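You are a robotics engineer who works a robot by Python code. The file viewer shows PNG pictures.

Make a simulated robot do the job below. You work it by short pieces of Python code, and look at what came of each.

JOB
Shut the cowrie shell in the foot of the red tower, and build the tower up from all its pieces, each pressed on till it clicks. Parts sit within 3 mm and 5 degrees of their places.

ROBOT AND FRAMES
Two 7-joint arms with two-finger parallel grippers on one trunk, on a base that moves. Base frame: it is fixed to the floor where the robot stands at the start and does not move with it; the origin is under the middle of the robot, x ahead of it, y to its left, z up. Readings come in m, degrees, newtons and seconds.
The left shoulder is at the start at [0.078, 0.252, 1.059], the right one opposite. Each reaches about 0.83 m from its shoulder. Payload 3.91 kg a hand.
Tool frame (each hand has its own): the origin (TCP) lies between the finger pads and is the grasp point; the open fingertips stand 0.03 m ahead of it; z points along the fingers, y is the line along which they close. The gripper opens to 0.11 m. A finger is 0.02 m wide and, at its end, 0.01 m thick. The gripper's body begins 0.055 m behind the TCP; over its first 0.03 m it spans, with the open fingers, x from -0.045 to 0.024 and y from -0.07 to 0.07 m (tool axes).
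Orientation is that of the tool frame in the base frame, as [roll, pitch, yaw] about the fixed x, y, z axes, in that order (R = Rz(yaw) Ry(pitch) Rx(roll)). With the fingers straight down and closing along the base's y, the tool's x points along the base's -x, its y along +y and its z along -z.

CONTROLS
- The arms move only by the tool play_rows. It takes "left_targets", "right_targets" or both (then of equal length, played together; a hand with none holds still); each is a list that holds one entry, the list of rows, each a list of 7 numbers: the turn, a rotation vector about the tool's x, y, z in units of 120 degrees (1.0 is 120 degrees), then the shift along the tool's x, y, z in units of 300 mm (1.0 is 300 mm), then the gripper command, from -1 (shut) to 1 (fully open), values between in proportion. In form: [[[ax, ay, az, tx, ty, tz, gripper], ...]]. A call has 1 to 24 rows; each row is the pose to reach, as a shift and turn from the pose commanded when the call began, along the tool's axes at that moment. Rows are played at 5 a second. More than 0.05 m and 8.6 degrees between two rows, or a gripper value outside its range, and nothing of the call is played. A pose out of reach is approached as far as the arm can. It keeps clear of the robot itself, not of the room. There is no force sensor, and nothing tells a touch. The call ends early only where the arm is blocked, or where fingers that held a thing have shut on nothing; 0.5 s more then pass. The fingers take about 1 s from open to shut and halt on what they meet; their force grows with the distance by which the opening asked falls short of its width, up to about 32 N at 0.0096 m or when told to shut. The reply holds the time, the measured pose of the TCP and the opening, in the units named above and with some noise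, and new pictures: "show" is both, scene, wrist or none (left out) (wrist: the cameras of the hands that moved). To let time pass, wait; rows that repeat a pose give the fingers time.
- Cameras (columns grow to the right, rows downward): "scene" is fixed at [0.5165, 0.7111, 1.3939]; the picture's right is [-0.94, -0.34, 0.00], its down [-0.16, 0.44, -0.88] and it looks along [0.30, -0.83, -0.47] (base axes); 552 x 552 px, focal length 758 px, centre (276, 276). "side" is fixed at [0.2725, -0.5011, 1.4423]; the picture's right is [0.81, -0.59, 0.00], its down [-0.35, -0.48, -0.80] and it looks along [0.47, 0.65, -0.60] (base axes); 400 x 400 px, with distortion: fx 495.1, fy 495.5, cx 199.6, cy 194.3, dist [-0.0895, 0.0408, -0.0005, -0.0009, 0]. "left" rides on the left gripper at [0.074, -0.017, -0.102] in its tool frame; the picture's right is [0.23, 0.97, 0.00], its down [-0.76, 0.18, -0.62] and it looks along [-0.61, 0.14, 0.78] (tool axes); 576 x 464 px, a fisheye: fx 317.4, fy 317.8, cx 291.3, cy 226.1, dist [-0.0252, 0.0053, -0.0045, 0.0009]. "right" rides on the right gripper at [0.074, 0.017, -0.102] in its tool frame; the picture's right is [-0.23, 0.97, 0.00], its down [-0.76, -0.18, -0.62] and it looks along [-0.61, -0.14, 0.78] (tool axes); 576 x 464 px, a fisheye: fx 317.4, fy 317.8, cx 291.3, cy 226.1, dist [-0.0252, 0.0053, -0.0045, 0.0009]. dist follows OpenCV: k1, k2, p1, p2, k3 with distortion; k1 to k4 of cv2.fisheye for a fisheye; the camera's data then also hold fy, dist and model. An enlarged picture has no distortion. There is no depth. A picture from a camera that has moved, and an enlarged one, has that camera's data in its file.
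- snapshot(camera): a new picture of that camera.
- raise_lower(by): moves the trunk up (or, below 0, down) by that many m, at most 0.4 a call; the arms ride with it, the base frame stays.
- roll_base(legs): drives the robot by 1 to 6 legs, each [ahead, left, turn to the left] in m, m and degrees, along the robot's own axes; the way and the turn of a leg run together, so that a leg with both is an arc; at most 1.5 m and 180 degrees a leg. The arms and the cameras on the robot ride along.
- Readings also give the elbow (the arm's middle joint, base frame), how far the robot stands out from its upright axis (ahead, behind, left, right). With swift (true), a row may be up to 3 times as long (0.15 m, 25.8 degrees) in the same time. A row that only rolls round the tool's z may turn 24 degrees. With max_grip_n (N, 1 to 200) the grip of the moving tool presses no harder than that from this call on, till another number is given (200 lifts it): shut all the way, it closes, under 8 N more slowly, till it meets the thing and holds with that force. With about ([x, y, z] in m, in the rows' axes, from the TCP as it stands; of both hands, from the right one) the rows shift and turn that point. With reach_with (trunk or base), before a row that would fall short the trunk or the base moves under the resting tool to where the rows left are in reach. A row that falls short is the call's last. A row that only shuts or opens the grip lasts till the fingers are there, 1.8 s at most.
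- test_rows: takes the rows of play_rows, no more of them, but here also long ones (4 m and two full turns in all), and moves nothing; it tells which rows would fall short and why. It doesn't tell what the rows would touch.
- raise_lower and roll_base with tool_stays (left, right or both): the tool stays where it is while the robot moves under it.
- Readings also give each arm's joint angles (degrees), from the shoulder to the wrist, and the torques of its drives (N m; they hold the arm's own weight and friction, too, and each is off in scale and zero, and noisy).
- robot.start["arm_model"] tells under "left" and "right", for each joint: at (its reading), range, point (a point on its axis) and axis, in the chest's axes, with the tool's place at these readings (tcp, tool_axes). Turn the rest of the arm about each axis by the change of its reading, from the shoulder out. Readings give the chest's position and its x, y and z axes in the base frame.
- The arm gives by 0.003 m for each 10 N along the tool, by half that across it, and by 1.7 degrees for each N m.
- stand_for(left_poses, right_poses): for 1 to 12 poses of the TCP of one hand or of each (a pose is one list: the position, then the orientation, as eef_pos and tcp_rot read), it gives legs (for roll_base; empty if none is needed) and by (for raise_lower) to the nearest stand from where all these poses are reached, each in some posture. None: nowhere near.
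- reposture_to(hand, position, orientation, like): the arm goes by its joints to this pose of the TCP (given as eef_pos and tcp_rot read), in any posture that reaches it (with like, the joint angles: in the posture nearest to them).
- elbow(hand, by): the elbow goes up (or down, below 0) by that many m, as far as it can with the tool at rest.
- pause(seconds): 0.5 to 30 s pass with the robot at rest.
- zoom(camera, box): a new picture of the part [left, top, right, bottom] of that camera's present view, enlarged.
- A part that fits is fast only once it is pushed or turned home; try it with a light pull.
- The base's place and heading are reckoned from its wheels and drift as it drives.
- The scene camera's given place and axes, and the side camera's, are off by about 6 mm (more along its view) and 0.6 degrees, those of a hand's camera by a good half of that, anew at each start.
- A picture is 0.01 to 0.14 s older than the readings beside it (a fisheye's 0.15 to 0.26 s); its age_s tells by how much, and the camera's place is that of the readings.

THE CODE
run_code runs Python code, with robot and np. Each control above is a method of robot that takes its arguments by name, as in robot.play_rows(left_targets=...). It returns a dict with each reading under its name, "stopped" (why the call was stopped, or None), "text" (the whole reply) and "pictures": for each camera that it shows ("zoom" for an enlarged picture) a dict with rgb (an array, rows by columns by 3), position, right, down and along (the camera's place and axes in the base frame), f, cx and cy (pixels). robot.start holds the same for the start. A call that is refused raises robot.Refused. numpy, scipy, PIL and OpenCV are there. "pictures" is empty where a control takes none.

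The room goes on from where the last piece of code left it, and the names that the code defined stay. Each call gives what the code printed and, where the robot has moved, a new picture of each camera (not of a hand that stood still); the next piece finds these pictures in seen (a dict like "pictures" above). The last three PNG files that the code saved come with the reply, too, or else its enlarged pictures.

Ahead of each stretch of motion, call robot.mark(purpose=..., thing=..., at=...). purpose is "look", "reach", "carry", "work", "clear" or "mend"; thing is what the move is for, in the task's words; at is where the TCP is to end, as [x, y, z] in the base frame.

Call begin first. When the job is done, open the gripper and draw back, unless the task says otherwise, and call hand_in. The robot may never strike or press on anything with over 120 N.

Request:
begin()

```text
The code runs in /workdir/runs/start0.
clock: 0.0
left_eef_pos: [0.5021, 0.1956, 1.0842]
left_tcp_rot: [180.0, 0.0, -180.0]
left_grip_width: 0.1101
left_joint angles: [136.6, 36.6, -71.7, 94.4, -75.3, 115.2, -116.9]
left_joint torques: [17.06, -0.65, 7.69, -0.51, -0.05, -0.15, 0.08]
left_elbow: [0.351, 0.4276, 1.137]
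right_eef_pos: [0.3452, -0.1227, 1.0686]
right_tcp_rot: [-179.8, 0.0, 179.9]
right_grip_width: 0.1098
right_joint angles: [130.2, 29.5, -57.8, 123.2, -62.5, 115.2, -78.0]
right_joint torques: [13.99, -0.72, 5.99, -3.62, -0.1, -0.13, 0.28]
right_elbow: [0.3749, -0.3933, 1.1147]
trunk travel left (down, up): [-0.321, 0.193]
robot x, y, heading: [0.0024, 0.0005, 0.2]
stands out: [0.551, 0.312, 0.503, 0.468]
chest position: [0.0617, 0.0005, 1.0697]
chest axes: [[0.8437, 0.0, -0.5369], [0.0, 1.0, 0.0], [0.5369, 0.0, 0.8437]]
at 0 s; pictures: scene, right, left, side
```

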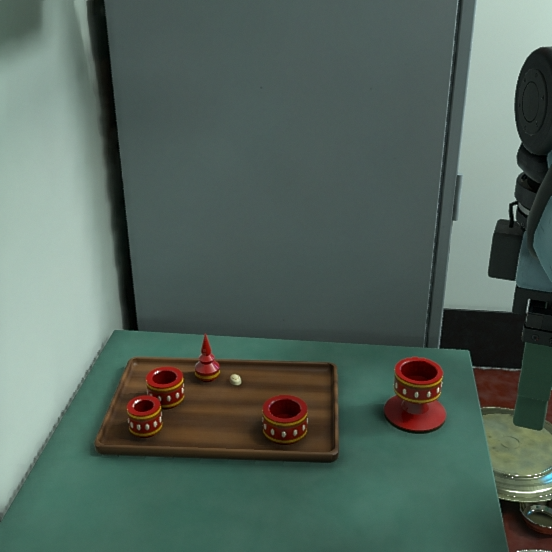

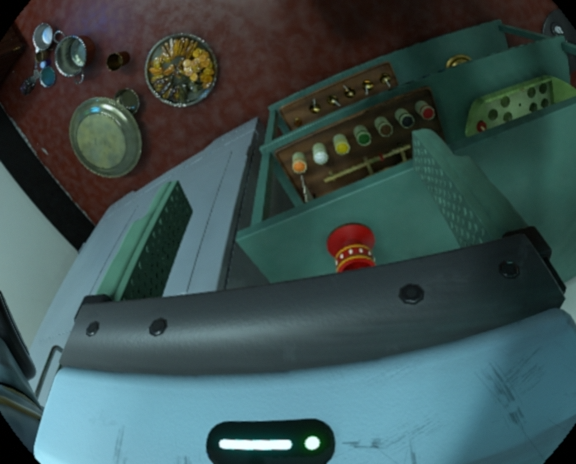

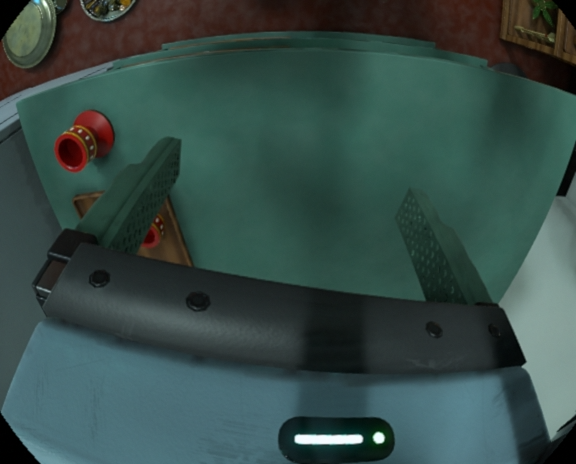

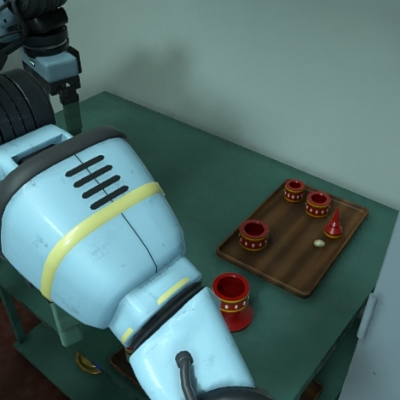

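```python
from PIL import Image
import cv2, json
print({k:(v if k not in('pictures','text') else None) for k,v in robot.start.items()})
for k,p in robot.start['pictures'].items():
    print(k,{a:b for a,b in p.items() if a!='rgb'})
z1=robot.zoom(camera='scene',box=[110,320,260,470])
z2=robot.zoom(camera='scene',box=[365,345,465,445])
z3=robot.zoom(camera='side',box=[270,170,360,260])
print({a:b for a,b in z1['pictures']['zoom'].items() if a!='rgb'}, z1['pictures']['zoom']['rgb'].shape)
```

```text
{'stopped': None, 'text': None, 'clock': 0.0, 'left_eef_pos': [0.5021, 0.1956, 1.0842], 'left_tcp_rot': [180.0, 0.0, -180.0], 'left_grip_width': 0.1101, 'left_joint angles': [136.6, 36.6, -71.7, 94.4, -75.3, 115.2, -116.9], 'left_joint torques': [17.06, -0.65, 7.69, -0.51, -0.05, -0.15, 0.08], 'left_elbow': [0.351, 0.4276, 1.137], 'right_eef_pos': [0.3452, -0.1227, 1.0686], 'right_tcp_rot': [-179.8, 0.0, 179.9], 'right_grip_width': 0.1098, 'right_joint angles': [130.2, 29.5, -57.8, 123.2, -62.5, 115.2, -78.0], 'right_joint torques': [13.99, -0.72, 5.99, -3.62, -0.1, -0.13, 0.28], 'right_elbow': [0.3749, -0.3933, 1.1147], 'trunk travel left (down, up)': [-0.321, 0.193], 'robot x, y, heading': [0.0024, 0.0005, 0.2], 'stands out': [0.551, 0.312, 0.503, 0.468], 'chest position': [0.0617, 0.0005, 1.0697], 'chest axes': [[0.8437, 0.0, -0.5369], [0.0, 1.0, 0.0], [0.5369, 0.0, 0.8437]], 'pictures': None, 'arm_model': {'left': {'at': [136.59, 36.56, -71.75, 94.43, -75.31, 115.16, -116.93], 'range': [[-66.0, 170.0], [-23.0, 147.0], [-147.0, 147.0], [2.0, 144.0], [-164.0, 164.0], [-115.0, 115.0], [-172.0, 172.0]], 'point': [[0.02, 0.182, 0.0], [0.02, 0.252, 0.0], [0.0751, 0.3115, 0.0583], [0.2086, 0.4273, 0.213], [0.2371, 0.3641, 0.2888], [0.2617, 0.1956, 0.4098], [0.2912, 0.1956, 0.3634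]], 'axis': [[0.0, -1.0, 0.0], [-0.7264, 0.0, 0.6873], [-0.5521, -0.5956, -0.5835], [0.8181, -0.2516, -0.5171], [-0.118, 0.8066, -0.5792], [0.7519, 0.4536, 0.4785], [-0.5369, 0.0001, 0.8436]], 'slides': [False, False, False, False, False, False, False], 'tcp': [0.3637, 0.1956, 0.2495], 'tool_axes': [[-0.8436, -0.0007, -0.5369], [-0.0005, 1.0, -0.0004], [0.5369, -0.0001, -0.8436]]}, 'right': {'at': [130.19, 29.46, -57.78, 123.22, -62.54, 115.16, -78.04], 'range': [[-66.0, 170.0], [-23.0, 147.0], [-147.0, 147.0], [2.0, 144.0], [-164.0, 164.0], [-115.0, 115.0], [-172.0, 172.0]], 'point': [[0.02, -0.182, 0.0], [0.02, -0.252, 0.0], [0.0864, -0.3011, 0.0561], [0.2406, -0.3936, 0.2073], [0.2188, -0.3068, 0.2578], [0.1382, -0.1217, 0.3116], [0.1677, -0.1218, 0.2652]], 'axis': [[0.0, -1.0, 0.0], [0.6454, 0.0, -0.7639], [0.6651, -0.4919, 0.5619], [-0.7463, -0.4642, 0.477], [-0.3863, 0.8857, 0.2576], [-0.8252, -0.207, -0.5256], [0.5373, -0.0004, -0.8434]], 'slides': [False, False, False, False, False, False, False], 'tcp': [0.2402, -0.1218, 0.1514], 'tool_axes': [[-0.8434, 0.0002, -0.5373], [0.0004, 1.0, -0.0002], [0.5373, -0.0004, -0.8434]]}}}
scene {'position': array([0.5165, 0.7111, 1.3939]), 'right': array([-0.939 , -0.3439,  0.    ]), 'down': array([-0.1605,  0.4382, -0.8844]), 'along': array([ 0.3042, -0.8305, -0.4666]), 'f': 758.3, 'cx': 276.0, 'cy': 276.0, 'age_s': 0.073}
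right {'position': array([ 0.2717, -0.1044,  1.1693]), 'right': array([ 0.2258,  0.9742, -0.    ]), 'down': array([ 0.7624, -0.1767,  0.6225]), 'along': array([ 0.6064, -0.1406, -0.7827]), 'f': 317.4, 'cx': 291.3, 'cy': 226.1, 'fy': 317.8, 'dist': array([-0.0252,  0.0053, -0.0045,  0.0009]), 'model': 'fisheye', 'age_s': 0.215}
left {'position': array([0.4285, 0.1799, 1.1865]), 'right': array([-0.228 ,  0.9737,  0.0011]), 'down': array([0.7617, 0.1777, 0.6231]), 'along': array([ 0.6065,  0.1429, -0.782 ]), 'f': 317.4, 'cx': 291.3, 'cy': 226.1, 'fy': 317.8, 'dist': array([-0.0252,  0.0053, -0.0045,  0.0009]), 'model': 'fisheye', 'age_s': 0.231}
side {'position': array([ 0.2725, -0.5011,  1.4423]), 'right': array([ 0.8076, -0.5897,  0.    ]), 'down': array([-0.3522, -0.4824, -0.802 ]), 'along': array([ 0.4729,  0.6477, -0.5973]), 'f': 495.1, 'cx': 199.6, 'cy': 194.3, 'fy': 495.5, 'dist': array([-0.0895,  0.0408, -0.0005, -0.0009,  0.    ]), 'model': 'radial', 'age_s': 0.079}
{'position': array([0.5165, 0.7111, 1.3939]), 'right': array([-0.939 , -0.3439,  0.    ]), 'down': array([-0.1605,  0.4382, -0.8844]), 'along': array([ 0.3042, -0.8305, -0.4666]), 'f': 2790.6, 'cx': 610.9, 'cy': -161.9, 'age_s': 0.073} (552, 552, 3)
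at 0 s; pictures: 002_zoom.png, 003_zoom.png, 004_zoom.png
```

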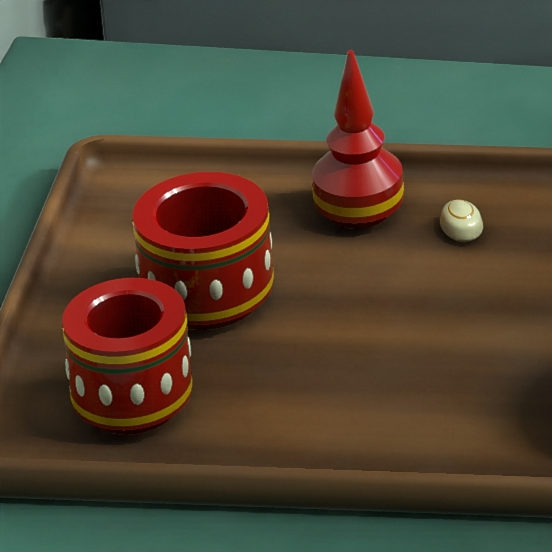

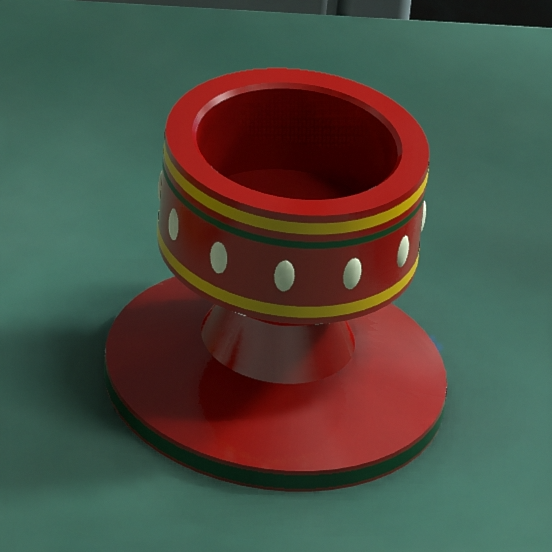

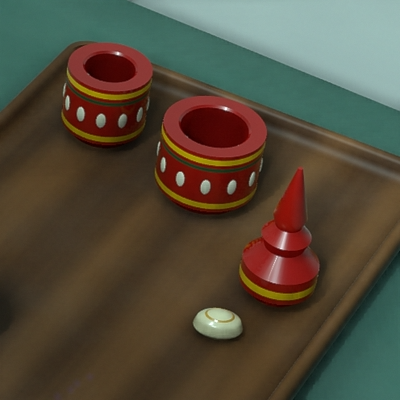

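```python
Z={}
def zm(name,cam,c,h):
    r=robot.zoom(camera=cam,box=[c[0]-h,c[1]-h,c[0]+h,c[1]+h])
    Z[name]=r['pictures']['zoom']; return Z[name]
zm('sc_foot','scene',(416,394),46)
zm('sc_big','scene',(285,419),40)
zm('sc_ms','scene',(156,402),44)
zm('sc_sp','scene',(216,364),40)
zm('si_foot','side',(232,302),34)
zm('si_big','side',(254,236),30)
zm('si_ms','side',(306,198),30)
zm('si_sp','side',(328,228),30)
def sheet(names,fn,sz=700,cols=2):
    ims=[cv2.resize(Z[n]['rgb'],(sz,sz),interpolation=cv2.INTER_CUBIC) for n in names]
    rows=[np.hstack(ims[i:i+cols]) for i in range(0,len(ims),cols)]
    Image.fromarray(np.vstack(rows)).save(fn)
sheet(['sc_foot','sc_big','sc_ms','sc_sp'],'a.png',552)
sheet(['si_foot','si_big','si_ms','si_sp'],'b.png',400)
for n in Z: print(n,Z[n]['rgb'].shape,{a:b for a,b in Z[n].items() if a!='rgb'})
```

```text
sc_foot (552, 552, 3) {'position': array([0.5165, 0.7111, 1.3939]), 'right': array([-0.939 , -0.3439,  0.    ]), 'down': array([-0.1605,  0.4382, -0.8844]), 'along': array([ 0.3042, -0.8305, -0.4666]), 'f': 4549.8, 'cx': -564.0, 'cy': -432.0, 'age_s': 0.073}
sc_big (552, 552, 3) {'position': array([0.5165, 0.7111, 1.3939]), 'right': array([-0.939 , -0.3439,  0.    ]), 'down': array([-0.1605,  0.4382, -0.8844]), 'along': array([ 0.3042, -0.8305, -0.4666]), 'f': 5232.3, 'cx': 213.9, 'cy': -710.7, 'age_s': 0.073}
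sc_ms (552, 552, 3) {'position': array([0.5165, 0.7111, 1.3939]), 'right': array([-0.939 , -0.3439,  0.    ]), 'down': array([-0.1605,  0.4382, -0.8844]), 'along': array([ 0.3042, -0.8305, -0.4666]), 'f': 4756.6, 'cx': 1028.7, 'cy': -514.4, 'age_s': 0.073}
sc_sp (552, 552, 3) {'position': array([0.5165, 0.7111, 1.3939]), 'right': array([-0.939 , -0.3439,  0.    ]), 'down': array([-0.1605,  0.4382, -0.8844]), 'along': array([ 0.3042, -0.8305, -0.4666]), 'f': 5232.3, 'cx': 690.0, 'cy': -331.2, 'age_s': 0.073}
si_foot (400, 400, 3) {'position': array([ 0.2725, -0.5011,  1.4423]), 'right': array([ 0.8076, -0.5897,  0.    ]), 'down': array([-0.3522, -0.4824, -0.802 ]), 'along': array([ 0.4729,  0.6477, -0.5973]), 'f': 2865.7, 'cx': 10.5, 'cy': -427.4, 'age_s': 0.079}
si_big (400, 400, 3) {'position': array([ 0.2725, -0.5011,  1.4423]), 'right': array([ 0.8076, -0.5897,  0.    ]), 'down': array([-0.3522, -0.4824, -0.802 ]), 'along': array([ 0.4729,  0.6477, -0.5973]), 'f': 3280.9, 'cx': -162.0, 'cy': -77.4, 'age_s': 0.079}
si_ms (400, 400, 3) {'position': array([ 0.2725, -0.5011,  1.4423]), 'right': array([ 0.8076, -0.5897,  0.    ]), 'down': array([-0.3522, -0.4824, -0.802 ]), 'along': array([ 0.4729,  0.6477, -0.5973]), 'f': 3253.1, 'cx': -503.2, 'cy': 175.4, 'age_s': 0.079}
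si_sp (400, 400, 3) {'position': array([ 0.2725, -0.5011,  1.4423]), 'right': array([ 0.8076, -0.5897,  0.    ]), 'down': array([-0.3522, -0.4824, -0.802 ]), 'along': array([ 0.4729,  0.6477, -0.5973]), 'f': 3225.9, 'cx': -643.6, 'cy': -21.9, 'age_s': 0.079}
at 0 s; pictures: a.png, b.png
```

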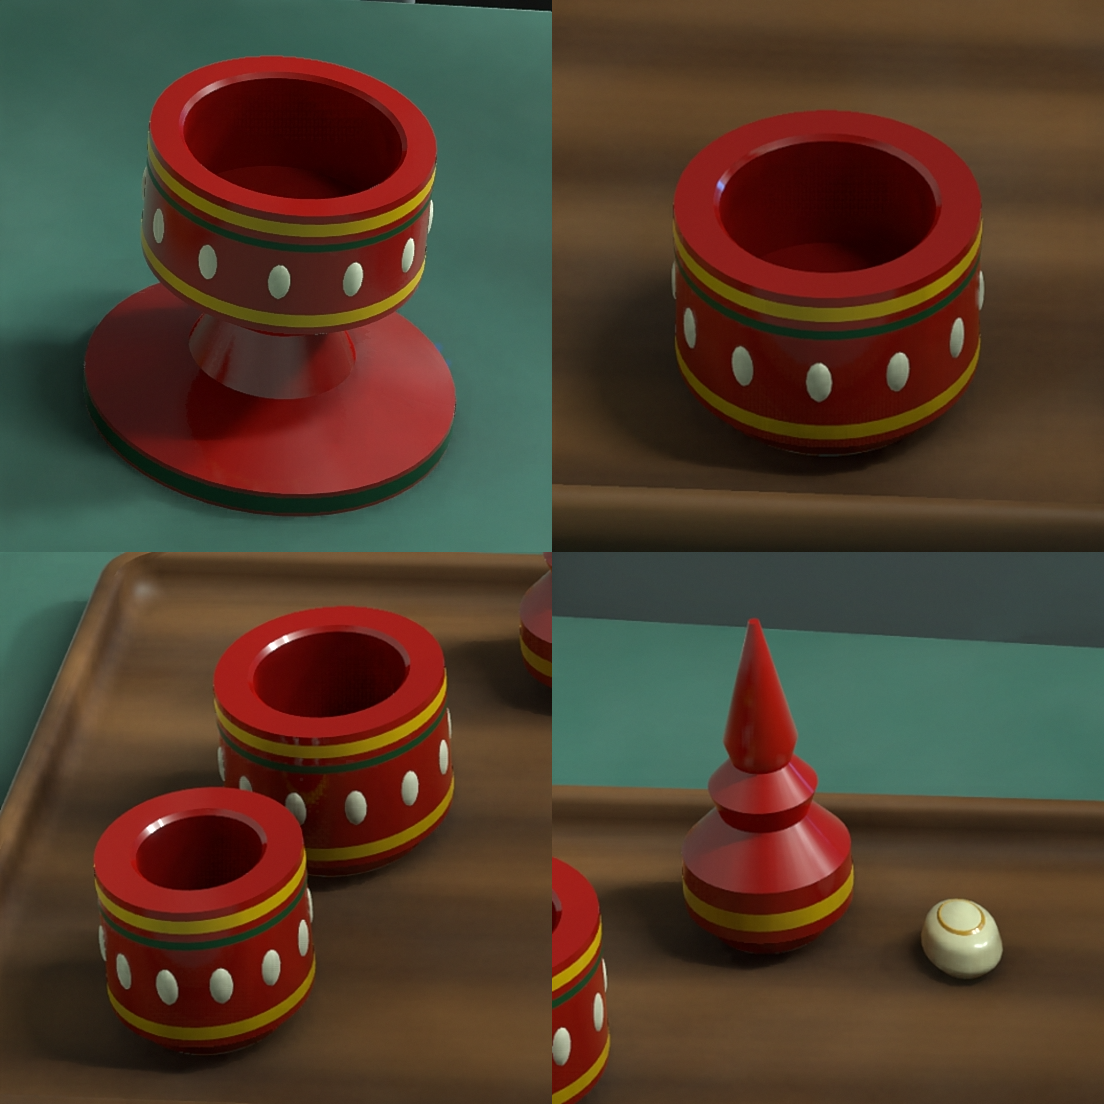

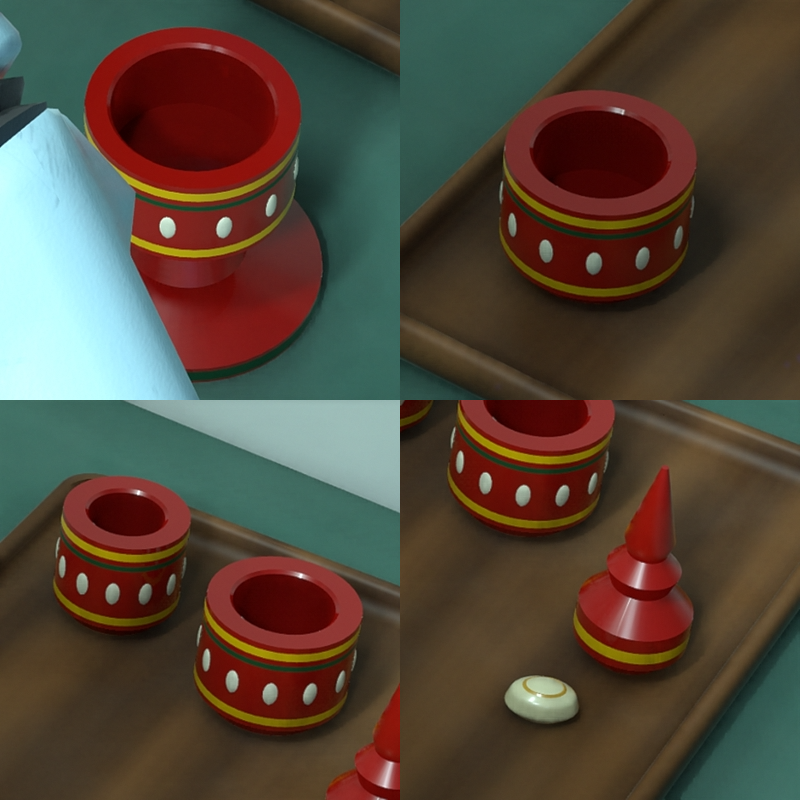

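```python
from scipy.spatial.transform import Rotation as Rot
from scipy.optimize import least_squares
def camR(c): 
    M=np.stack([c['right'],c['down'],c['along']],1).astype(float)
    U,_,Vt=np.linalg.svd(M); return U@Vt
def proj(c,P):
    P=np.atleast_2d(P); q=(P-np.asarray(c['position']))@camR(c)
    fx=c['f']; fy=c.get('fy',fx); m=c.get('model')
    if m=='fisheye':
        r=np.hypot(q[:,0],q[:,1]); th=np.arctan2(r,q[:,2]); k=c['dist']
        td=th*(1+k[0]*th**2+k[1]*th**4+k[2]*th**6+k[3]*th**8)
        x=q[:,0]/np.maximum(r,1e-12)*td; y=q[:,1]/np.maximum(r,1e-12)*td
    else:
        x=q[:,0]/q[:,2]; y=q[:,1]/q[:,2]
        if m=='radial':
            k1,k2,p1,p2,k3=c['dist']; r2=x*x+y*y; s=1+k1*r2+k2*r2**2+k3*r2**3
            x,y=x*s+2*p1*x*y+p2*(r2+2*x*x), y*s+p1*(r2+2*y*y)+2*p2*x*y
    return np.stack([fx*x+c['cx'],fy*y+c['cy']],1)
def ray(c,uv):
    fx=c['f']; fy=c.get('fy',fx); m=c.get('model')
    x=(uv[0]-c['cx'])/fx; y=(uv[1]-c['cy'])/fy
    if m=='fisheye':
        td=np.hypot(x,y); th=td; k=c['dist']
        for _ in range(20): th=td/(1+k[0]*th**2+k[1]*th**4+k[2]*th**6+k[3]*th**8)
        d=np.array([x/td*np.sin(th),y/td*np.sin(th),np.cos(th)])
    elif m=='radial':
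        p=cv2.undistortPoints(np.array([[[x,y]]],float),np.eye(3),np.asarray(c['dist'],float))[0,0]; d=np.array([p[0],p[1],1])
    else: d=np.array([x,y,1.])
    d=camR(c)@d; return np.asarray(c['position'],float),d/np.linalg.norm(d)
def tri(obs):
    A=np.zeros((3,3));b=np.zeros(3);rs=[ray(c,uv) for c,uv in obs]
    for o,d in rs:
        M=np.eye(3)-np.outer(d,d);A+=M;b+=M@o
    p=np.linalg.solve(A,b)
    return p,[np.linalg.norm(np.cross(p-o,d)) for o,d in rs]
def onz(c,uv,z):
    o,d=ray(c,uv); return o+d*(z-o[2])/d[2]
np.set_printoptions(precision=4,suppress=True,linewidth=150)
pts={'foot':[('sc_foot',(293,136)),('si_foot',(193,107))],
'big':[('sc_big',(828-552,204)),('si_big',(200,151))],
'med':[('sc_ms',(330,671-552)),('si_ms',(284,202))],
'small':[('sc_ms',(199,849-552)),('si_ms',(126,112))],
'tip':[('sc_sp',(754-552,620-552)),('si_sp',(265,68))],
'shell':[('sc_sp',(962-552,939-552)),('si_sp',(142,300))],
'shelltop':[('sc_sp',(961-552,917-552)),('si_sp',(144,287))],
}
for k,v in pts.items():
    p,e=tri([(Z[n],uv) for n,uv in v]); print(k,p,np.array(e))
```

```text
foot [ 0.6264 -0.0892  0.8494] [0.0089 0.0089]
big [0.7673 0.013  0.8276] [0.0087 0.0087]
med [0.9348 0.004  0.8287] [0.0094 0.0094]
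small [0.93   0.067  0.8292] [0.0088 0.0088]
tip [ 0.9076 -0.0647  0.8597] [0.0096 0.0096]
shell [ 0.8673 -0.0667  0.793 ] [0.0099 0.0099]
shelltop [ 0.8673 -0.0666  0.7982] [0.0098 0.0098]
at 0 s; pictures: none, as the robot has not moved
```

```python
zm('r0_foot','right',(351,250),40)
zm('l0_foot','left',(85,141),42)
zm('l0_big','left',(150,232),42)
for n in ['r0_foot','l0_foot','l0_big']: print(n,Z[n]['rgb'].shape,{a:b for a,b in Z[n].items() if a!='rgb'})
```

```text
r0_foot (576, 576, 3) {'position': array([ 0.2717, -0.1044,  1.1693]), 'right': array([ 0.2258,  0.9742, -0.    ]), 'down': array([ 0.7624, -0.1767,  0.6225]), 'along': array([ 0.6064, -0.1406, -0.7827]), 'f': 2145.2, 'cx': -133.4, 'cy': 117.2, 'age_s': 0.215}
l0_foot (576, 576, 3) {'position': array([0.4285, 0.1799, 1.1865]), 'right': array([-0.228 ,  0.9737,  0.0011]), 'down': array([0.7617, 0.1777, 0.6231]), 'along': array([ 0.6065,  0.1429, -0.782 ]), 'f': 1080.7, 'cx': 1200.6, 'cy': 676.7, 'age_s': 0.231}
l0_big (576, 576, 3) {'position': array([0.4285, 0.1799, 1.1865]), 'right': array([-0.228 ,  0.9737,  0.0011]), 'down': array([0.7617, 0.1777, 0.6231]), 'along': array([ 0.6065,  0.1429, -0.782 ]), 'f': 1691.9, 'cx': 1124.6, 'cy': 251.1, 'age_s': 0.231}
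at 0 s; pictures: 013_zoom.png, 014_zoom.png, 015_zoom.png
```

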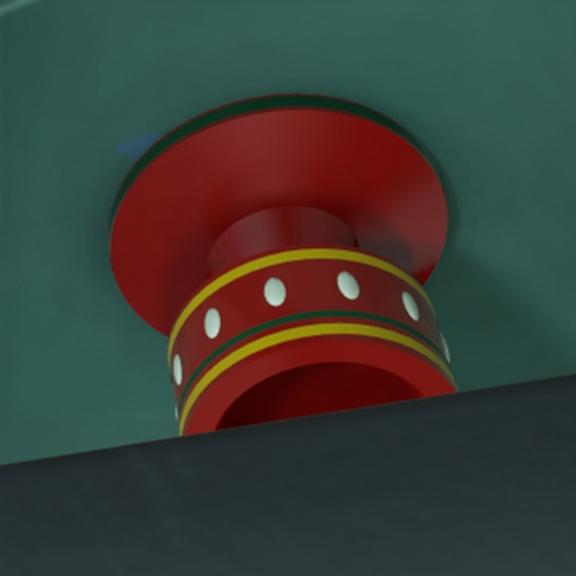

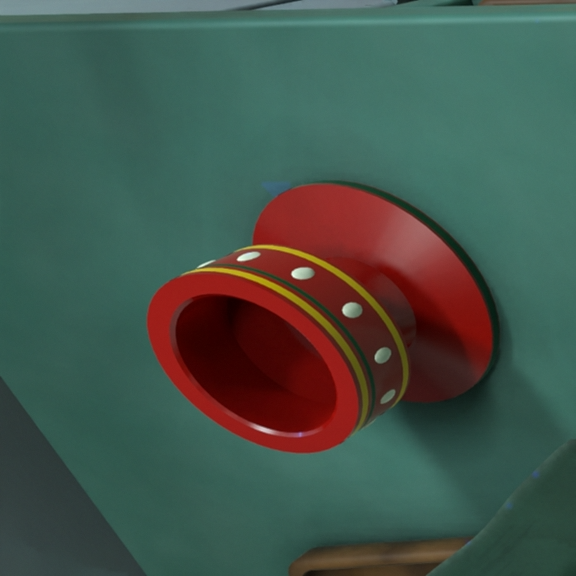

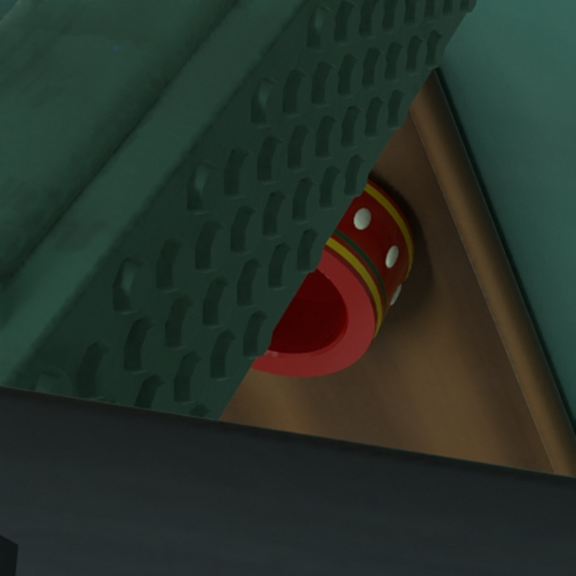

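```python
S=robot.start['pictures']
p,e=tri([(Z['sc_foot'],(293,136)),(Z['si_foot'],(193,107)),(Z['l0_foot'],(254,362))]);print(p,e)
for pair in [(('sc_foot',(293,136)),('l0_foot',(254,362))),(('si_foot',(193,107)),('l0_foot',(254,362)))]:
    print(tri([(Z[n],uv) for n,uv in pair]))
print('base centre',tri([(Z['l0_foot'],(374,292)),(Z['r0_foot'],(279,233))]))
zt=0.775
for nm,c,uvs in [('scene',S['scene'],[(114,330),(470,350),(508,551),(0,520),(128,358),(338,364),(338,460),(96,451)]),
                 ('side',S['side'],[(105,91),(397,208),(365,205),(306,297),(217,252),(289,177)]),
                 ('left',S['left'],[(17,101),(300,49),(575,95)]),('right',S['right'],[(237,236)])]:
    for uv in uvs: print(nm,uv,onz(c,uv,zt))
print(tri([(S['scene'],(470,350)),(S['left'],(17,101)),(S['right'],(237,236))]))
Image.fromarray(cv2.resize(S['right']['rgb'],None,fx=2,fy=2,interpolation=cv2.INTER_CUBIC)).save('a.png')
Image.fromarray(cv2.resize(S['scene']['rgb'],None,fx=2,fy=2,interpolation=cv2.INTER_CUBIC)).save('b.png')
Image.fromarray(cv2.resize(S['side']['rgb'],None,fx=2.5,fy=2.5,interpolation=cv2.INTER_CUBIC)).save('c.png')
```

```text
[ 0.6285 -0.0873  0.8495] [np.float64(0.010752825030266096), np.float64(0.007449624016683303), np.float64(0.004113320072147001)]
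(array([ 0.6195, -0.0713,  0.862 ]), [np.float64(0.005481013044586123), np.float64(0.005481013044586098)])
(array([ 0.6354, -0.0879,  0.8482]), [np.float64(0.0016532589117031773), np.float64(0.0016532589117028982)])
base centre (array([ 0.6315, -0.086 ,  0.7822]), [np.float64(0.0021581681770770924), np.float64(0.0021581681770770117)])
scene (114, 330) [ 1.093  -0.1371  0.775 ]
scene (470, 350) [ 0.5705 -0.2691  0.775 ]
scene (508, 551) [0.484  0.1005 0.775 ]
scene (0, 520) [1.0061 0.2462 0.775 ]
scene (128, 358) [ 1.0339 -0.077   0.775 ]
scene (338, 364) [ 0.7435 -0.1671  0.775 ]
scene (338, 460) [0.6877 0.0277 0.775 ]
scene (96, 451) [0.9687 0.1134 0.775 ]
side (105, 91) [0.8815 0.84   0.775 ]
side (397, 208) [ 1.1228 -0.0753  0.775 ]
side (365, 205) [ 1.0734 -0.0257  0.775 ]
side (306, 297) [ 0.7736 -0.1356  0.775 ]
side (217, 252) [0.7171 0.0501 0.775 ]
side (289, 177) [1.0129 0.1528 0.775 ]
left (17, 101) [ 0.5873 -0.2669  0.775 ]
left (300, 49) [0.4706 0.2014 0.775 ]
left (575, 95) [0.3498 0.6716 0.775 ]
right (237, 236) [ 0.5773 -0.267   0.775 ]
(array([ 0.5769, -0.2638,  0.7786]), [np.float64(0.006677721823015813), np.float64(0.008887076352036494), np.float64(0.002809221778988039)])
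at 0 s; pictures: a.png, b.png, c.png
```

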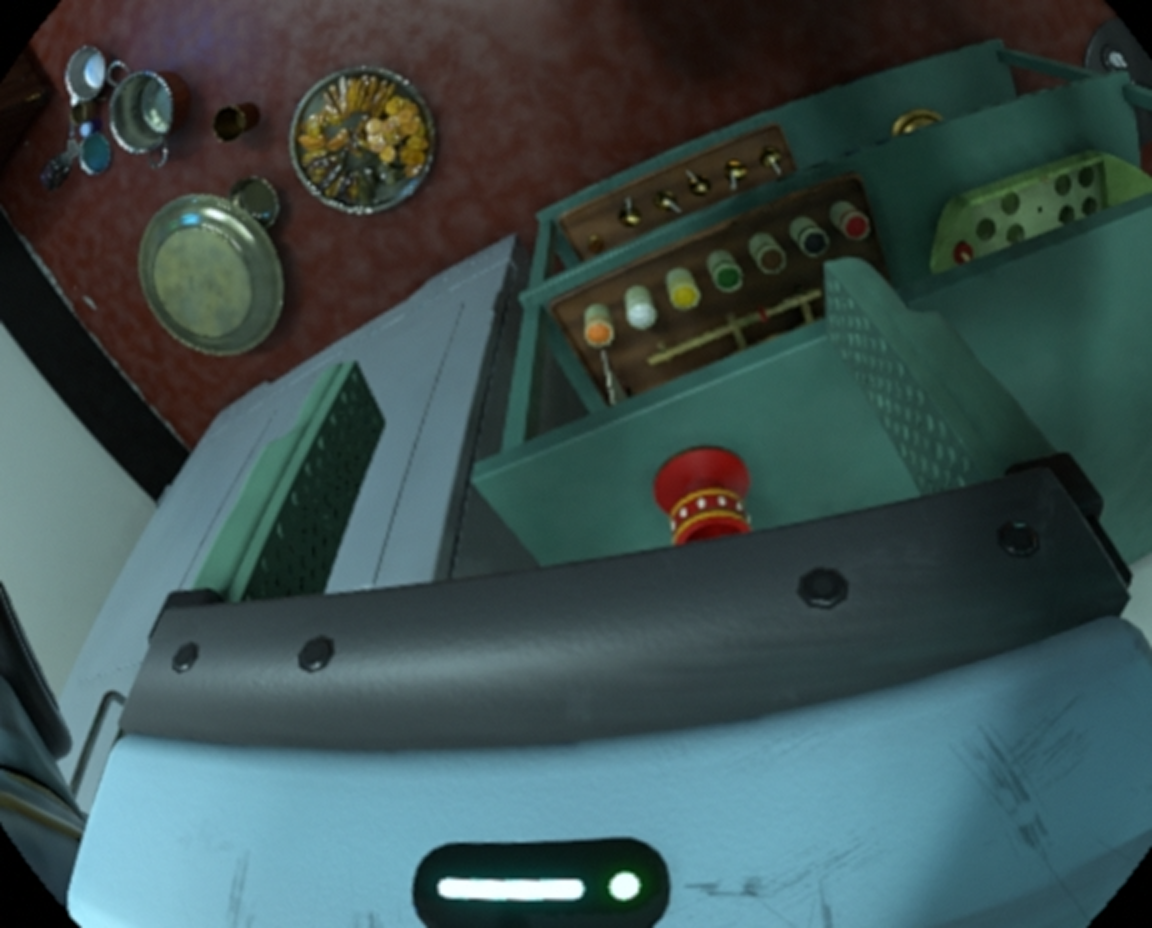

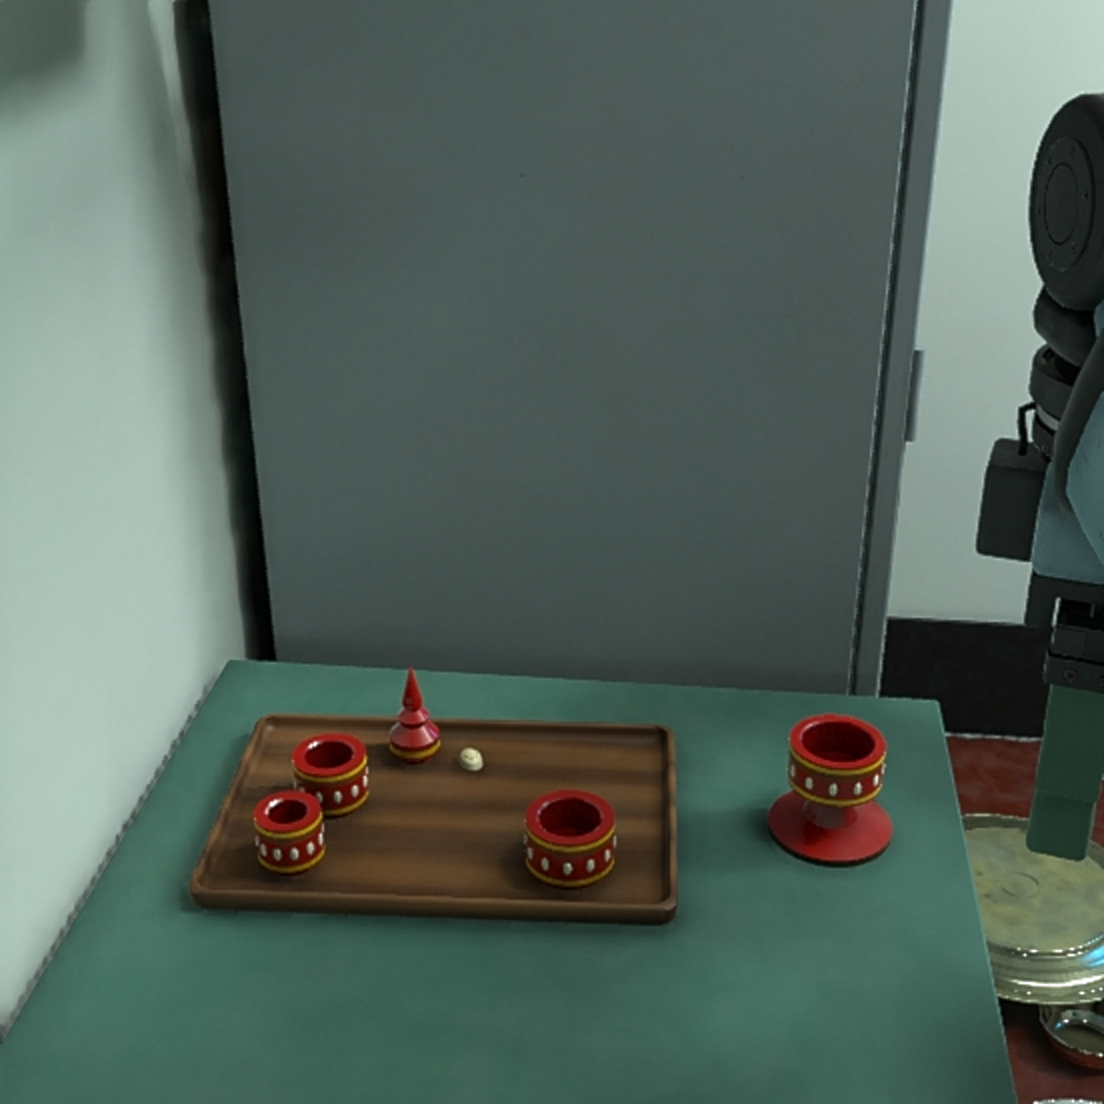

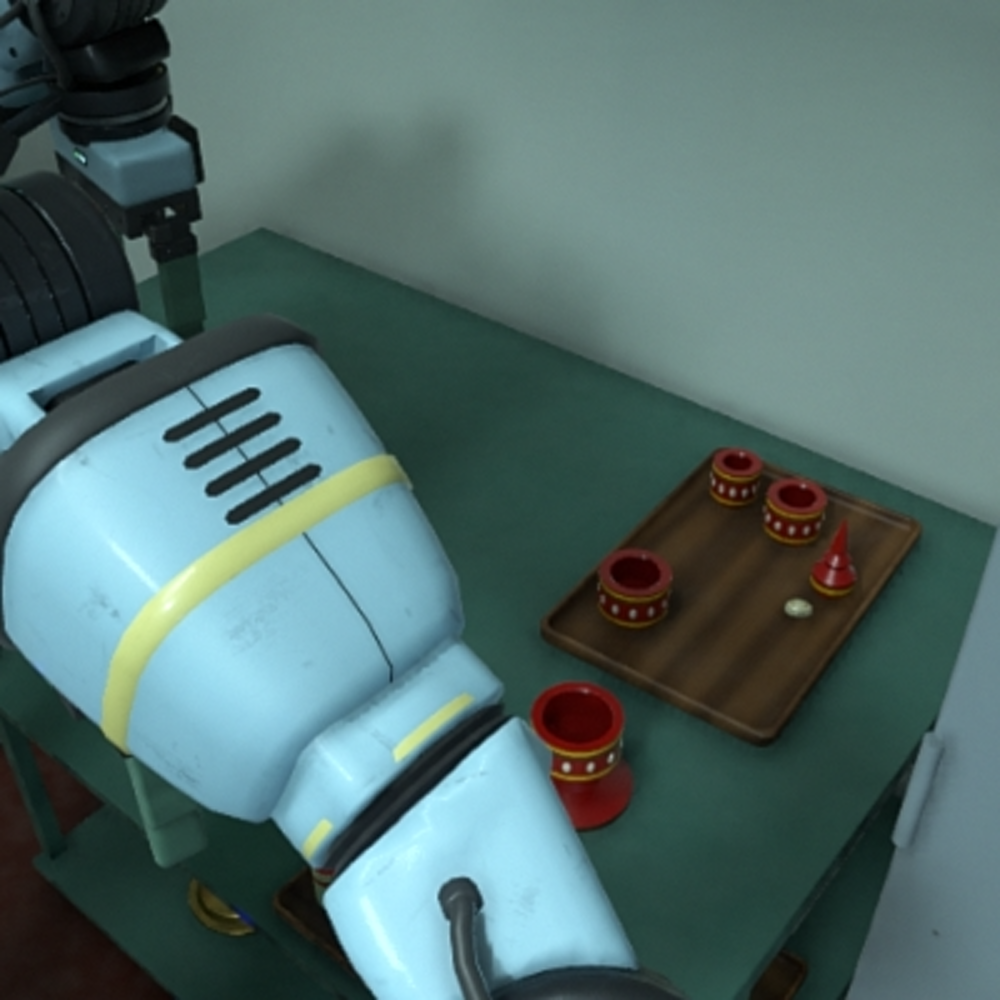

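```python
for uv in [(182,70),(218,70),(182,33),(117,61),(270,108),(500,20),(258,118),(110,205),(555,30)]:
    print(uv,onz(S['right'],uv,0.0))
def Rtool(yaw=0,tilt=0):
    # fingers down, leaning forward by tilt along heading yaw
    return Rot.from_euler('z',yaw,degrees=True)*Rot.from_euler('y',-tilt,degrees=True)*Rot.from_euler('xyz',[180,0,180],degrees=True)
def pose(p,R): return [float(x) for x in p]+[float(x) for x in R.as_euler('xyz',degrees=True)]
P0=dict(foot=[0.631,-0.087,0.85],top=[0.631,-0.087,1.02],big=[0.772,0.015,0.826],med=[0.94,0.006,0.826],small=[0.935,0.069,0.826],spire=[0.912,-0.063,0.826],shell=[0.872,-0.065,0.82])
for tilt in (0,10,20,30):
    ps=[pose(p,Rtool(0,tilt)) for p in P0.values()]
    for h in ('left','right'):
        r=robot.stand_for(**{h+'_poses':ps}); print(tilt,h,r['text'])
```

```text
(182, 70) [ 0.3591 -0.5446  0.    ]
(218, 70) [ 0.4047 -0.4114  0.    ]
(182, 33) [ 0.22   -0.4983  0.    ]
(117, 61) [ 0.2168 -0.7946  0.    ]
(270, 108) [ 0.6039 -0.2642  0.    ]
(500, 20) [0.3477 0.7284 0.    ]
(258, 118) [ 0.6323 -0.3194 -0.    ]
(110, 205) [ 0.8381 -1.1766  0.    ]
(555, 30) [0.3643 1.0692 0.    ]
0 left legs: [[0.225, -0.075, 0.0], [0.0, 0.0, -30.0]]
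by: -0.1
0 right legs: [[0.15, 0.075, 0.0], [0.0, 0.0, 60.0]]
by: -0.1
10 left legs: [[0.225, -0.075, 0.0], [0.0, 0.0, -30.0]]
by: 0.0
10 right legs: [[0.15, 0.15, 0.0], [0.0, 0.0, 60.0]]
by: 0.0
20 left legs: [[0.225, -0.075, 0.0], [0.0, 0.0, -15.0]]
by: 0.0
20 right legs: [[0.15, 0.15, 0.0], [0.0, 0.0, 30.0]]
by: -0.2
30 left legs: [[0.225, -0.075, 0.0], [0.0, 0.0, -15.0]]
by: 0.0
30 right legs: [[0.15, 0.225, 0.0], [0.0, 0.0, 15.0]]
by: -0.2
at 0 s; pictures: scene, side
```

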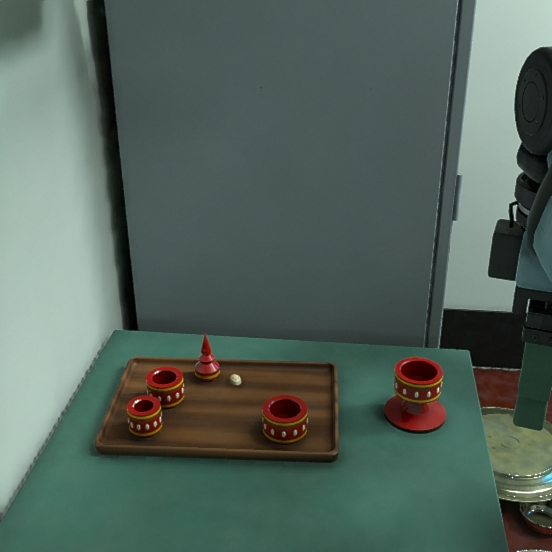

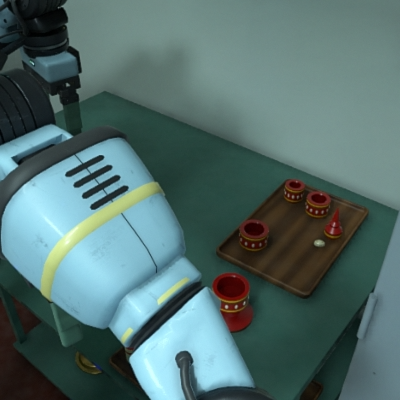

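```python
for u in (60,120,180,240,291,340,400,460,510):
    print(u,onz(S['right'],(u,0),0.05)[:2],onz(S['right'],(u,0),0.25)[:2],onz(S['right'],(u,0),0.6)[:2])
AM=robot.start['arm_model']
def fk(hand,q,full=False):
    m=AM[hand]; R=np.eye(3); t=np.zeros(3); pts=[];axs=[]
    for i in range(7):
        a=np.array(m['axis'][i]);a/=np.linalg.norm(a);p=np.array(m['point'][i])
        pts.append(R@p+t);axs.append(R@a)
        Ri=Rot.from_rotvec(a*np.radians(q[i]-m['at'][i])).as_matrix()
        t=R@(p-Ri@p)+t; R=R@Ri
    tcp=R@np.array(m['tcp'])+t; Rt=R@np.array(m['tool_axes']).T
    return (tcp,Rt,np.array(pts),np.array(axs)) if full else (tcp,Rt)
Cp=np.array(robot.start['chest position']);CR=np.array(robot.start['chest axes']).T
for h in('left','right'):
    t,R_,pts,_=fk(h,robot.start[h+'_joint angles'],True);print(Cp+CR@t,Rot.from_matrix(CR@R_).as_euler('xyz',degrees=True));print(pts@CR.T+Cp)
    print(np.linalg.norm(pts[3]-pts[1]),np.linalg.norm(pts[5]-pts[3]),np.linalg.norm(t-pts[5]))
r=robot.zoom(camera='right',box=[230,0,470,120])
```

```text
60 [-0.1599 -0.9296] [-0.0828 -0.7822] [ 0.0522 -0.5241]
120 [-0.0053 -0.6695] [ 0.0442 -0.5685] [ 0.1308 -0.3918]
180 [ 0.0999 -0.4523] [ 0.1306 -0.3901] [ 0.1843 -0.2813]
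240 [ 0.1738 -0.2554] [ 0.1913 -0.2284] [ 0.2219 -0.1812]
291 [ 0.2187 -0.0932] [ 0.2282 -0.0952] [ 0.2448 -0.0987]
340 [0.249  0.0656] [0.253  0.0352] [ 0.2601 -0.0179]
400 [0.27   0.2739] [0.2703 0.2063] [0.2708 0.088 ]
460 [0.2719 0.5134] [0.2719 0.403 ] [0.2718 0.2098]
510 [0.2549 0.756 ] [0.2579 0.6023] [0.2632 0.3332]
[0.5025 0.1965 1.0853] [-179.9656    0.009  -179.8807]
[[0.0786 0.1825 1.059 ]
 [0.0786 0.2525 1.059 ]
 [0.1563 0.3121 1.0786]
 [0.3519 0.428  1.1375]
 [0.4167 0.3649 1.1862]
 [0.5025 0.1966 1.2753]
 [0.5025 0.1966 1.2203]]
0.33416919751956187 0.3086012645054782 0.19000023684304632
[ 0.3457 -0.1216  1.0685] [-179.9265   -0.0076  179.9066]
[[ 0.0786 -0.1815  1.059 ]
 [ 0.0786 -0.2515  1.059 ]
 [ 0.1647 -0.3007  1.0707]
 [ 0.3759 -0.3933  1.1155]
 [ 0.3847 -0.3065  1.1698]
 [ 0.3458 -0.1214  1.2584]
 [ 0.3457 -0.1215  1.2034]]
0.33419786063744056 0.30869702814692734 0.1899159024315609
at 0 s; pictures: 025_zoom.png
```

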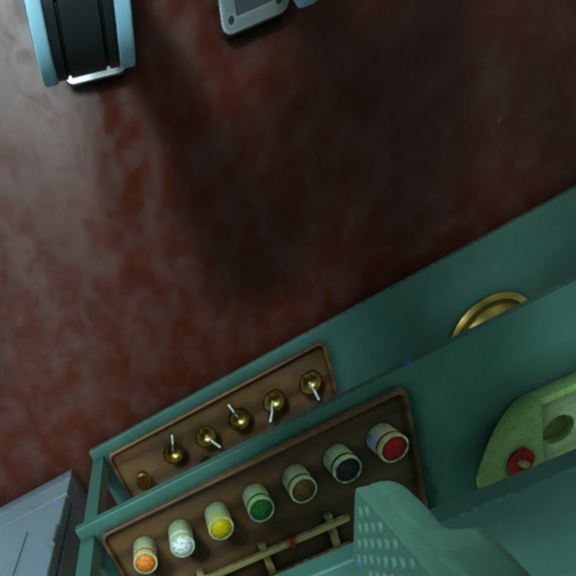

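```python
c=r['pictures']['zoom']
for uv in [(48,85),(100,82),(134,66),(228,35),(285,12),(312,3)]:
    print(uv,[onz(c,uv,z)[:2] for z in (0.05,0.1,0.2,0.3)])
for uv in [(92,450),(575,187),(72,470)]:
    print(uv,[onz(c,uv,z)[:2] for z in (0.0,0.1,0.15,0.2)])
```

```text
(48, 85) [array([ 0.0815, -0.1817]), array([ 0.09  , -0.1783]), array([ 0.107 , -0.1713]), array([ 0.1239, -0.1644])]
(100, 82) [array([ 0.0954, -0.1085]), array([ 0.1033, -0.1083]), array([ 0.119, -0.108]), array([ 0.1348, -0.1076])]
(134, 66) [array([ 0.0912, -0.0578]), array([ 0.0993, -0.0599]), array([ 0.1154, -0.0641]), array([ 0.1315, -0.0682])]
(228, 35) [array([0.0922, 0.0745]), array([0.1002, 0.0665]), array([0.1163, 0.0505]), array([0.1323, 0.0346])]
(285, 12) [array([0.089, 0.152]), array([0.0972, 0.1405]), array([0.1135, 0.1176]), array([0.1298, 0.0947])]
(312, 3) [array([0.0892, 0.1877]), array([0.0974, 0.1746]), array([0.1137, 0.1485]), array([0.13  , 0.1224])]
(92, 450) [array([ 0.5982, -0.2637]), array([ 0.5703, -0.2501]), array([ 0.5563, -0.2433]), array([ 0.5424, -0.2365])]
(575, 187) [array([0.3753, 0.6129]), array([0.3664, 0.5516]), array([0.362 , 0.5209]), array([0.3575, 0.4902])]
(72, 470) [array([ 0.6288, -0.3169]), array([ 0.5983, -0.2987]), array([ 0.583 , -0.2896]), array([ 0.5677, -0.2806])]
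at 0 s; pictures: none, as the robot has not moved
```

```python
zm('l0_f1','left',(165,160),40)
zm('l0_f2','left',(415,208),40)
zm('sc_f','scene',(506,390),46)
zm('si_f','side',(70,105),36)
sheet(['l0_f1','l0_f2','sc_f','si_f'],'a.png',576)
def tool(r,h='left'): return np.array(r[h+'_eef_pos']),Rot.from_euler('xyz',r[h+'_tcp_rot'],degrees=True)
p0,R0=tool(robot.start)
for n,s in (('l0_f1',-1),('l0_f2',1),('sc_f',1),('si_f',-1),('si_f',1)):
    for x in(-0.01,0.01):
        for y in (0.055,0.065):
            print(n,x,s*y,proj(Z[n],p0+R0.apply([x,s*y,0.03]))[0]*576/Z[n]['rgb'].shape[0])
```

```text
l0_f1 -0.01 -0.055 [390.14  398.657]
l0_f1 -0.01 -0.065 [268.465  374.7183]
l0_f1 0.01 -0.055 [388.4516 177.5779]
l0_f1 0.01 -0.065 [255.8258 149.1481]
l0_f2 -0.01 0.055 [ 58.3885 337.8409]
l0_f2 -0.01 0.065 [163.1545 358.4529]
l0_f2 0.01 0.055 [159.2492 145.4212]
l0_f2 0.01 0.065 [271.3515 169.4517]
sc_f -0.01 0.055 [277.7448 448.5338]
sc_f -0.01 0.065 [269.3618 501.3531]
sc_f 0.01 0.055 [461.1582 487.0637]
sc_f 0.01 0.065 [455.5782 541.1039]
si_f -0.01 -0.055 [369.9467 570.6212]
si_f -0.01 -0.065 [392.0338 591.6728]
si_f 0.01 -0.055 [275.2935 601.4845]
si_f 0.01 -0.065 [296.838  623.0717]
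si_f -0.01 0.055 [149.6848 360.6867]
si_f -0.01 0.065 [131.5172 343.3709]
si_f 0.01 0.055 [ 60.6975 386.4626]
si_f 0.01 0.065 [ 43.0178 368.7478]
at 0 s; pictures: a.png
```

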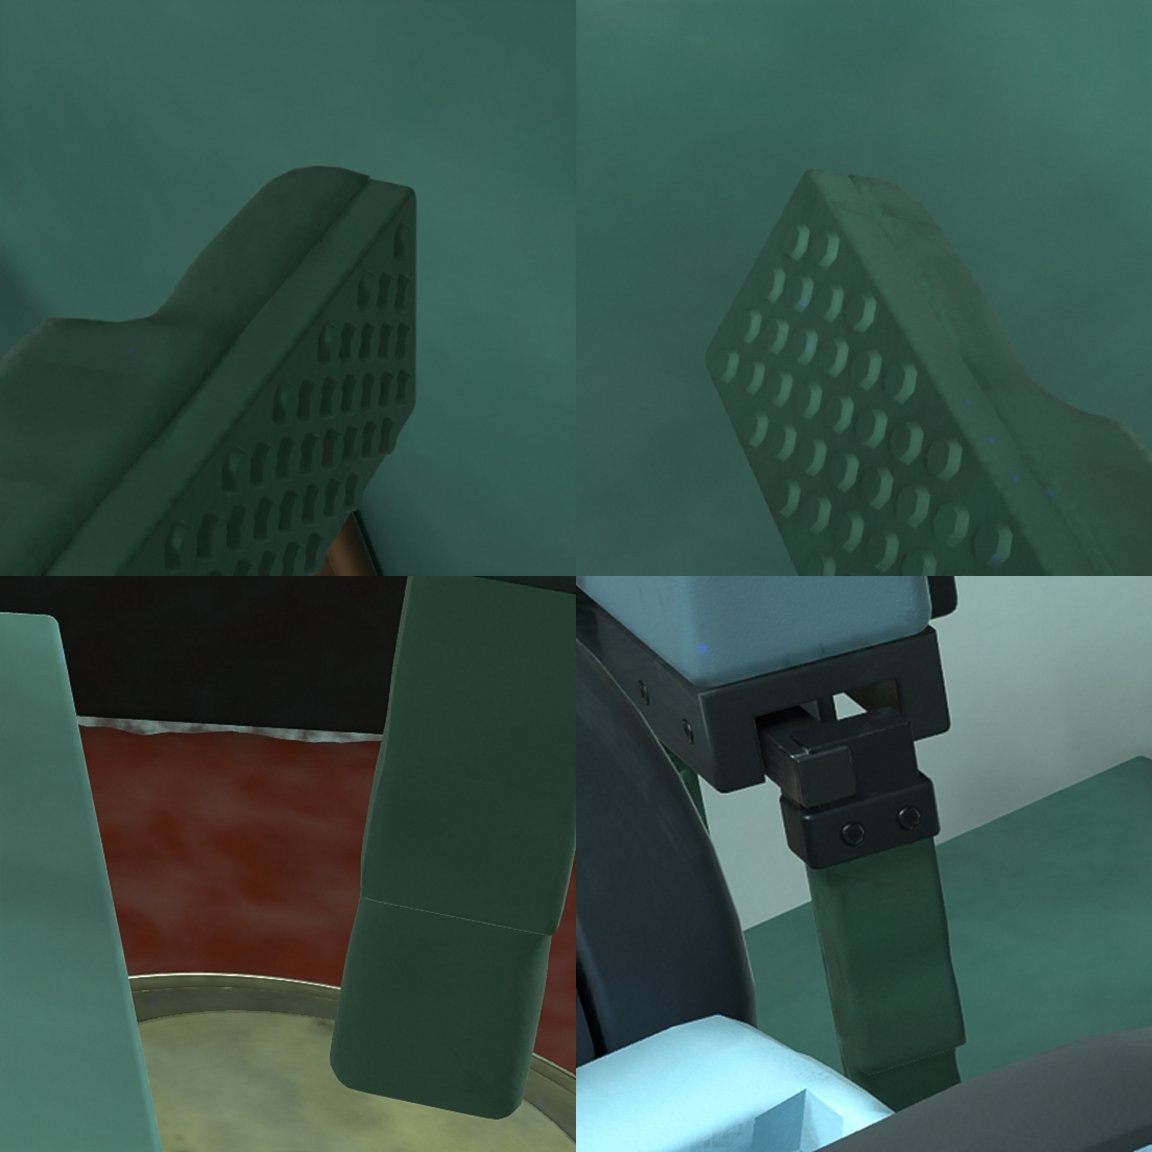

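```python
from scipy.spatial.transform import Slerp
def gcmd(w): return float(np.clip(w/0.11*2-1,-1,1))
CMD=dict(p=p0.copy(),R=R0,g=1.0)
def rows_from(ps,Rs,gs):
    out=[]
    for p,R,g in zip(ps,Rs,gs):
        rv=(CMD['R'].inv()*R).as_rotvec(degrees=True)/120; t=CMD['R'].inv().apply(np.asarray(p)-CMD['p'])/0.3
        out.append([float(x) for x in rv]+[float(x) for x in t]+[float(g)])
    return out
def plan(way,R=None,g=None,v=0.17,blend=0.04,n=None,gspan=(0,0.8),rspan=(0,1)):
    W=[CMD['p']]+[np.asarray(w,float) for w in way]; P=[W[0]]
    for i in range(1,len(W)-1):
        a,b,c_=W[i-1],W[i],W[i+1]; la,lc=np.linalg.norm(a-b),np.linalg.norm(c_-b)
        bl=blend[i-1] if isinstance(blend,(list,tuple)) else blend
        A=b+(a-b)/la*min(bl,la*0.5);C=b+(c_-b)/lc*min(bl,lc*0.5)
        for s in np.linspace(0,1,20): P.append((1-s)**2*A+2*s*(1-s)*b+s*s*C)
    P.append(W[-1]);P=np.array(P); L=np.r_[0,np.cumsum(np.linalg.norm(np.diff(P,axis=0),axis=1)+1e-12)]
    R=CMD['R'] if R is None else R; g=CMD['g'] if g is None else g
    ang=np.degrees((CMD['R'].inv()*R).magnitude())
    if n is None: n=int(min(24,max(2,np.ceil(max(L[-1]/v*5,ang/4.5/(rspan[1]-rspan[0]))))))
    t=np.arange(1,n+1)/n; s=0.35*t+0.65*(3*t*t-2*t**3)
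    ps=np.stack([np.interp(s*L[-1],L,P[:,k]) for k in range(3)],1)
    sl=Slerp([0,1],Rot.concatenate([CMD['R'],R]))
    Rs=[sl(float(np.clip((x-rspan[0])/(rspan[1]-rspan[0]),0,1))) for x in s]
    gs=CMD['g']+(g-CMD['g'])*np.clip((t-gspan[0])/(gspan[1]-gspan[0]),0,1)
    return ps,Rs,gs
LOG=[]
def brief(r):
    print('t',r['clock'],'pos',r['left_eef_pos'],'rot',r['left_tcp_rot'],'w',r['left_grip_width'],'stopped',r['stopped'])
    print(' q',r['left_joint angles'],'tau',r['left_joint torques'],'elbow',r['left_elbow'],'chest',r['chest position'])
def play(pl):
    ps,Rs,gs=pl
    r=robot.play_rows(left_targets=[rows_from(ps,Rs,gs)],**pl_kw); 
    CMD.update(p=np.array(ps[-1]),R=Rs[-1],g=float(gs[-1])); LOG.append((dict(CMD),r)); brief(r); print(' cmd',CMD['p'],'meas-cmd',np.array(r['left_eef_pos'])-CMD['p']); return r
pl_kw={}
def test(pl): print(robot.test_rows(left_targets=[rows_from(*pl)])['text'])
pl=plan([[0.655,0.11,1.0]],Rtool(-20)); test(pl)
for i in range(3):
    r=robot.snapshot(camera='left'); print(r.get('left_eef_pos'),r.get('left_tcp_rot'),r['pictures']['left']['position'],r['text'][:200])
# own IK for the planned stand
def ik(hand,p,R,base,q0):
    Rb=Rot.from_euler('z',base[2],degrees=True).as_matrix(); c=np.r_[base[:2],0]+Rb@Cp; Rc=Rb@CR
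    rg=np.array(AM[hand]['range'])
    def f(q):
        t,Rt=fk(hand,q); return np.r_[(c+Rc@t-p)*1000,Rot.from_matrix((Rc@Rt).T@R.as_matrix()).as_rotvec(degrees=True)*3,(q-q0)*0.01]
    s=least_squares(f,np.clip(q0,rg[:,0]+1,rg[:,1]-1),bounds=(rg[:,0],rg[:,1]))
    return s.x,np.linalg.norm(s.fun[:6]),c+Rc@fk(hand,s.x,True)[2][3]
base=np.array([0.125,-0.01,-50]); q=np.array(robot.start['left_joint angles'])
for k,p,y in [('wp',[0.655,0.11,1.0],-20)]+[(k,P0[k],-45) for k in ('shell','foot','big','med','small','spire','top')]:
    q,e,el=ik('left',np.array(p),Rtool(y),base,q);print(k,q.round(0),round(e,2),el)
```

```text
every row is in reach
None None [0.4285 0.1799 1.1865] taken
None None [0.4285 0.1799 1.1865] taken
None None [0.4285 0.1799 1.1865] taken
wp [ 134.  110.  -70.  132.  -71.  115. -125.] 0.0 [0.5575 0.3679 1.0514]
shell [ 113.   71.  -85.   80.  -92.   85. -166.] 0.0 [0.6899 0.1826 1.0377]
foot [ 114.   77.  -84.  132.  -93.   89. -121.] 0.0 [0.6783 0.2179 1.0462]
big [ 111.   91.  -87.  111.  -93.   83. -155.] 0.0 [0.6381 0.2901 1.0565]
med [ 127.   74. -104.   71.  -90.   79. -172.] 23.95 [0.6858 0.1983 1.0611]
small [ 146.   81. -126.   77.  -90.   76. -172.] 32.34 [0.6672 0.2422 1.0732]
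spire [ 119.   67.  -93.   69.  -90.   84. -172.] 3.92 [0.6963 0.1584 1.0476]
top [ 142.   73.  -82.  125.  -69.  108. -119.] 0.0 [0.6822 0.1988 1.1055]
at 0 s; pictures: scene, side
```

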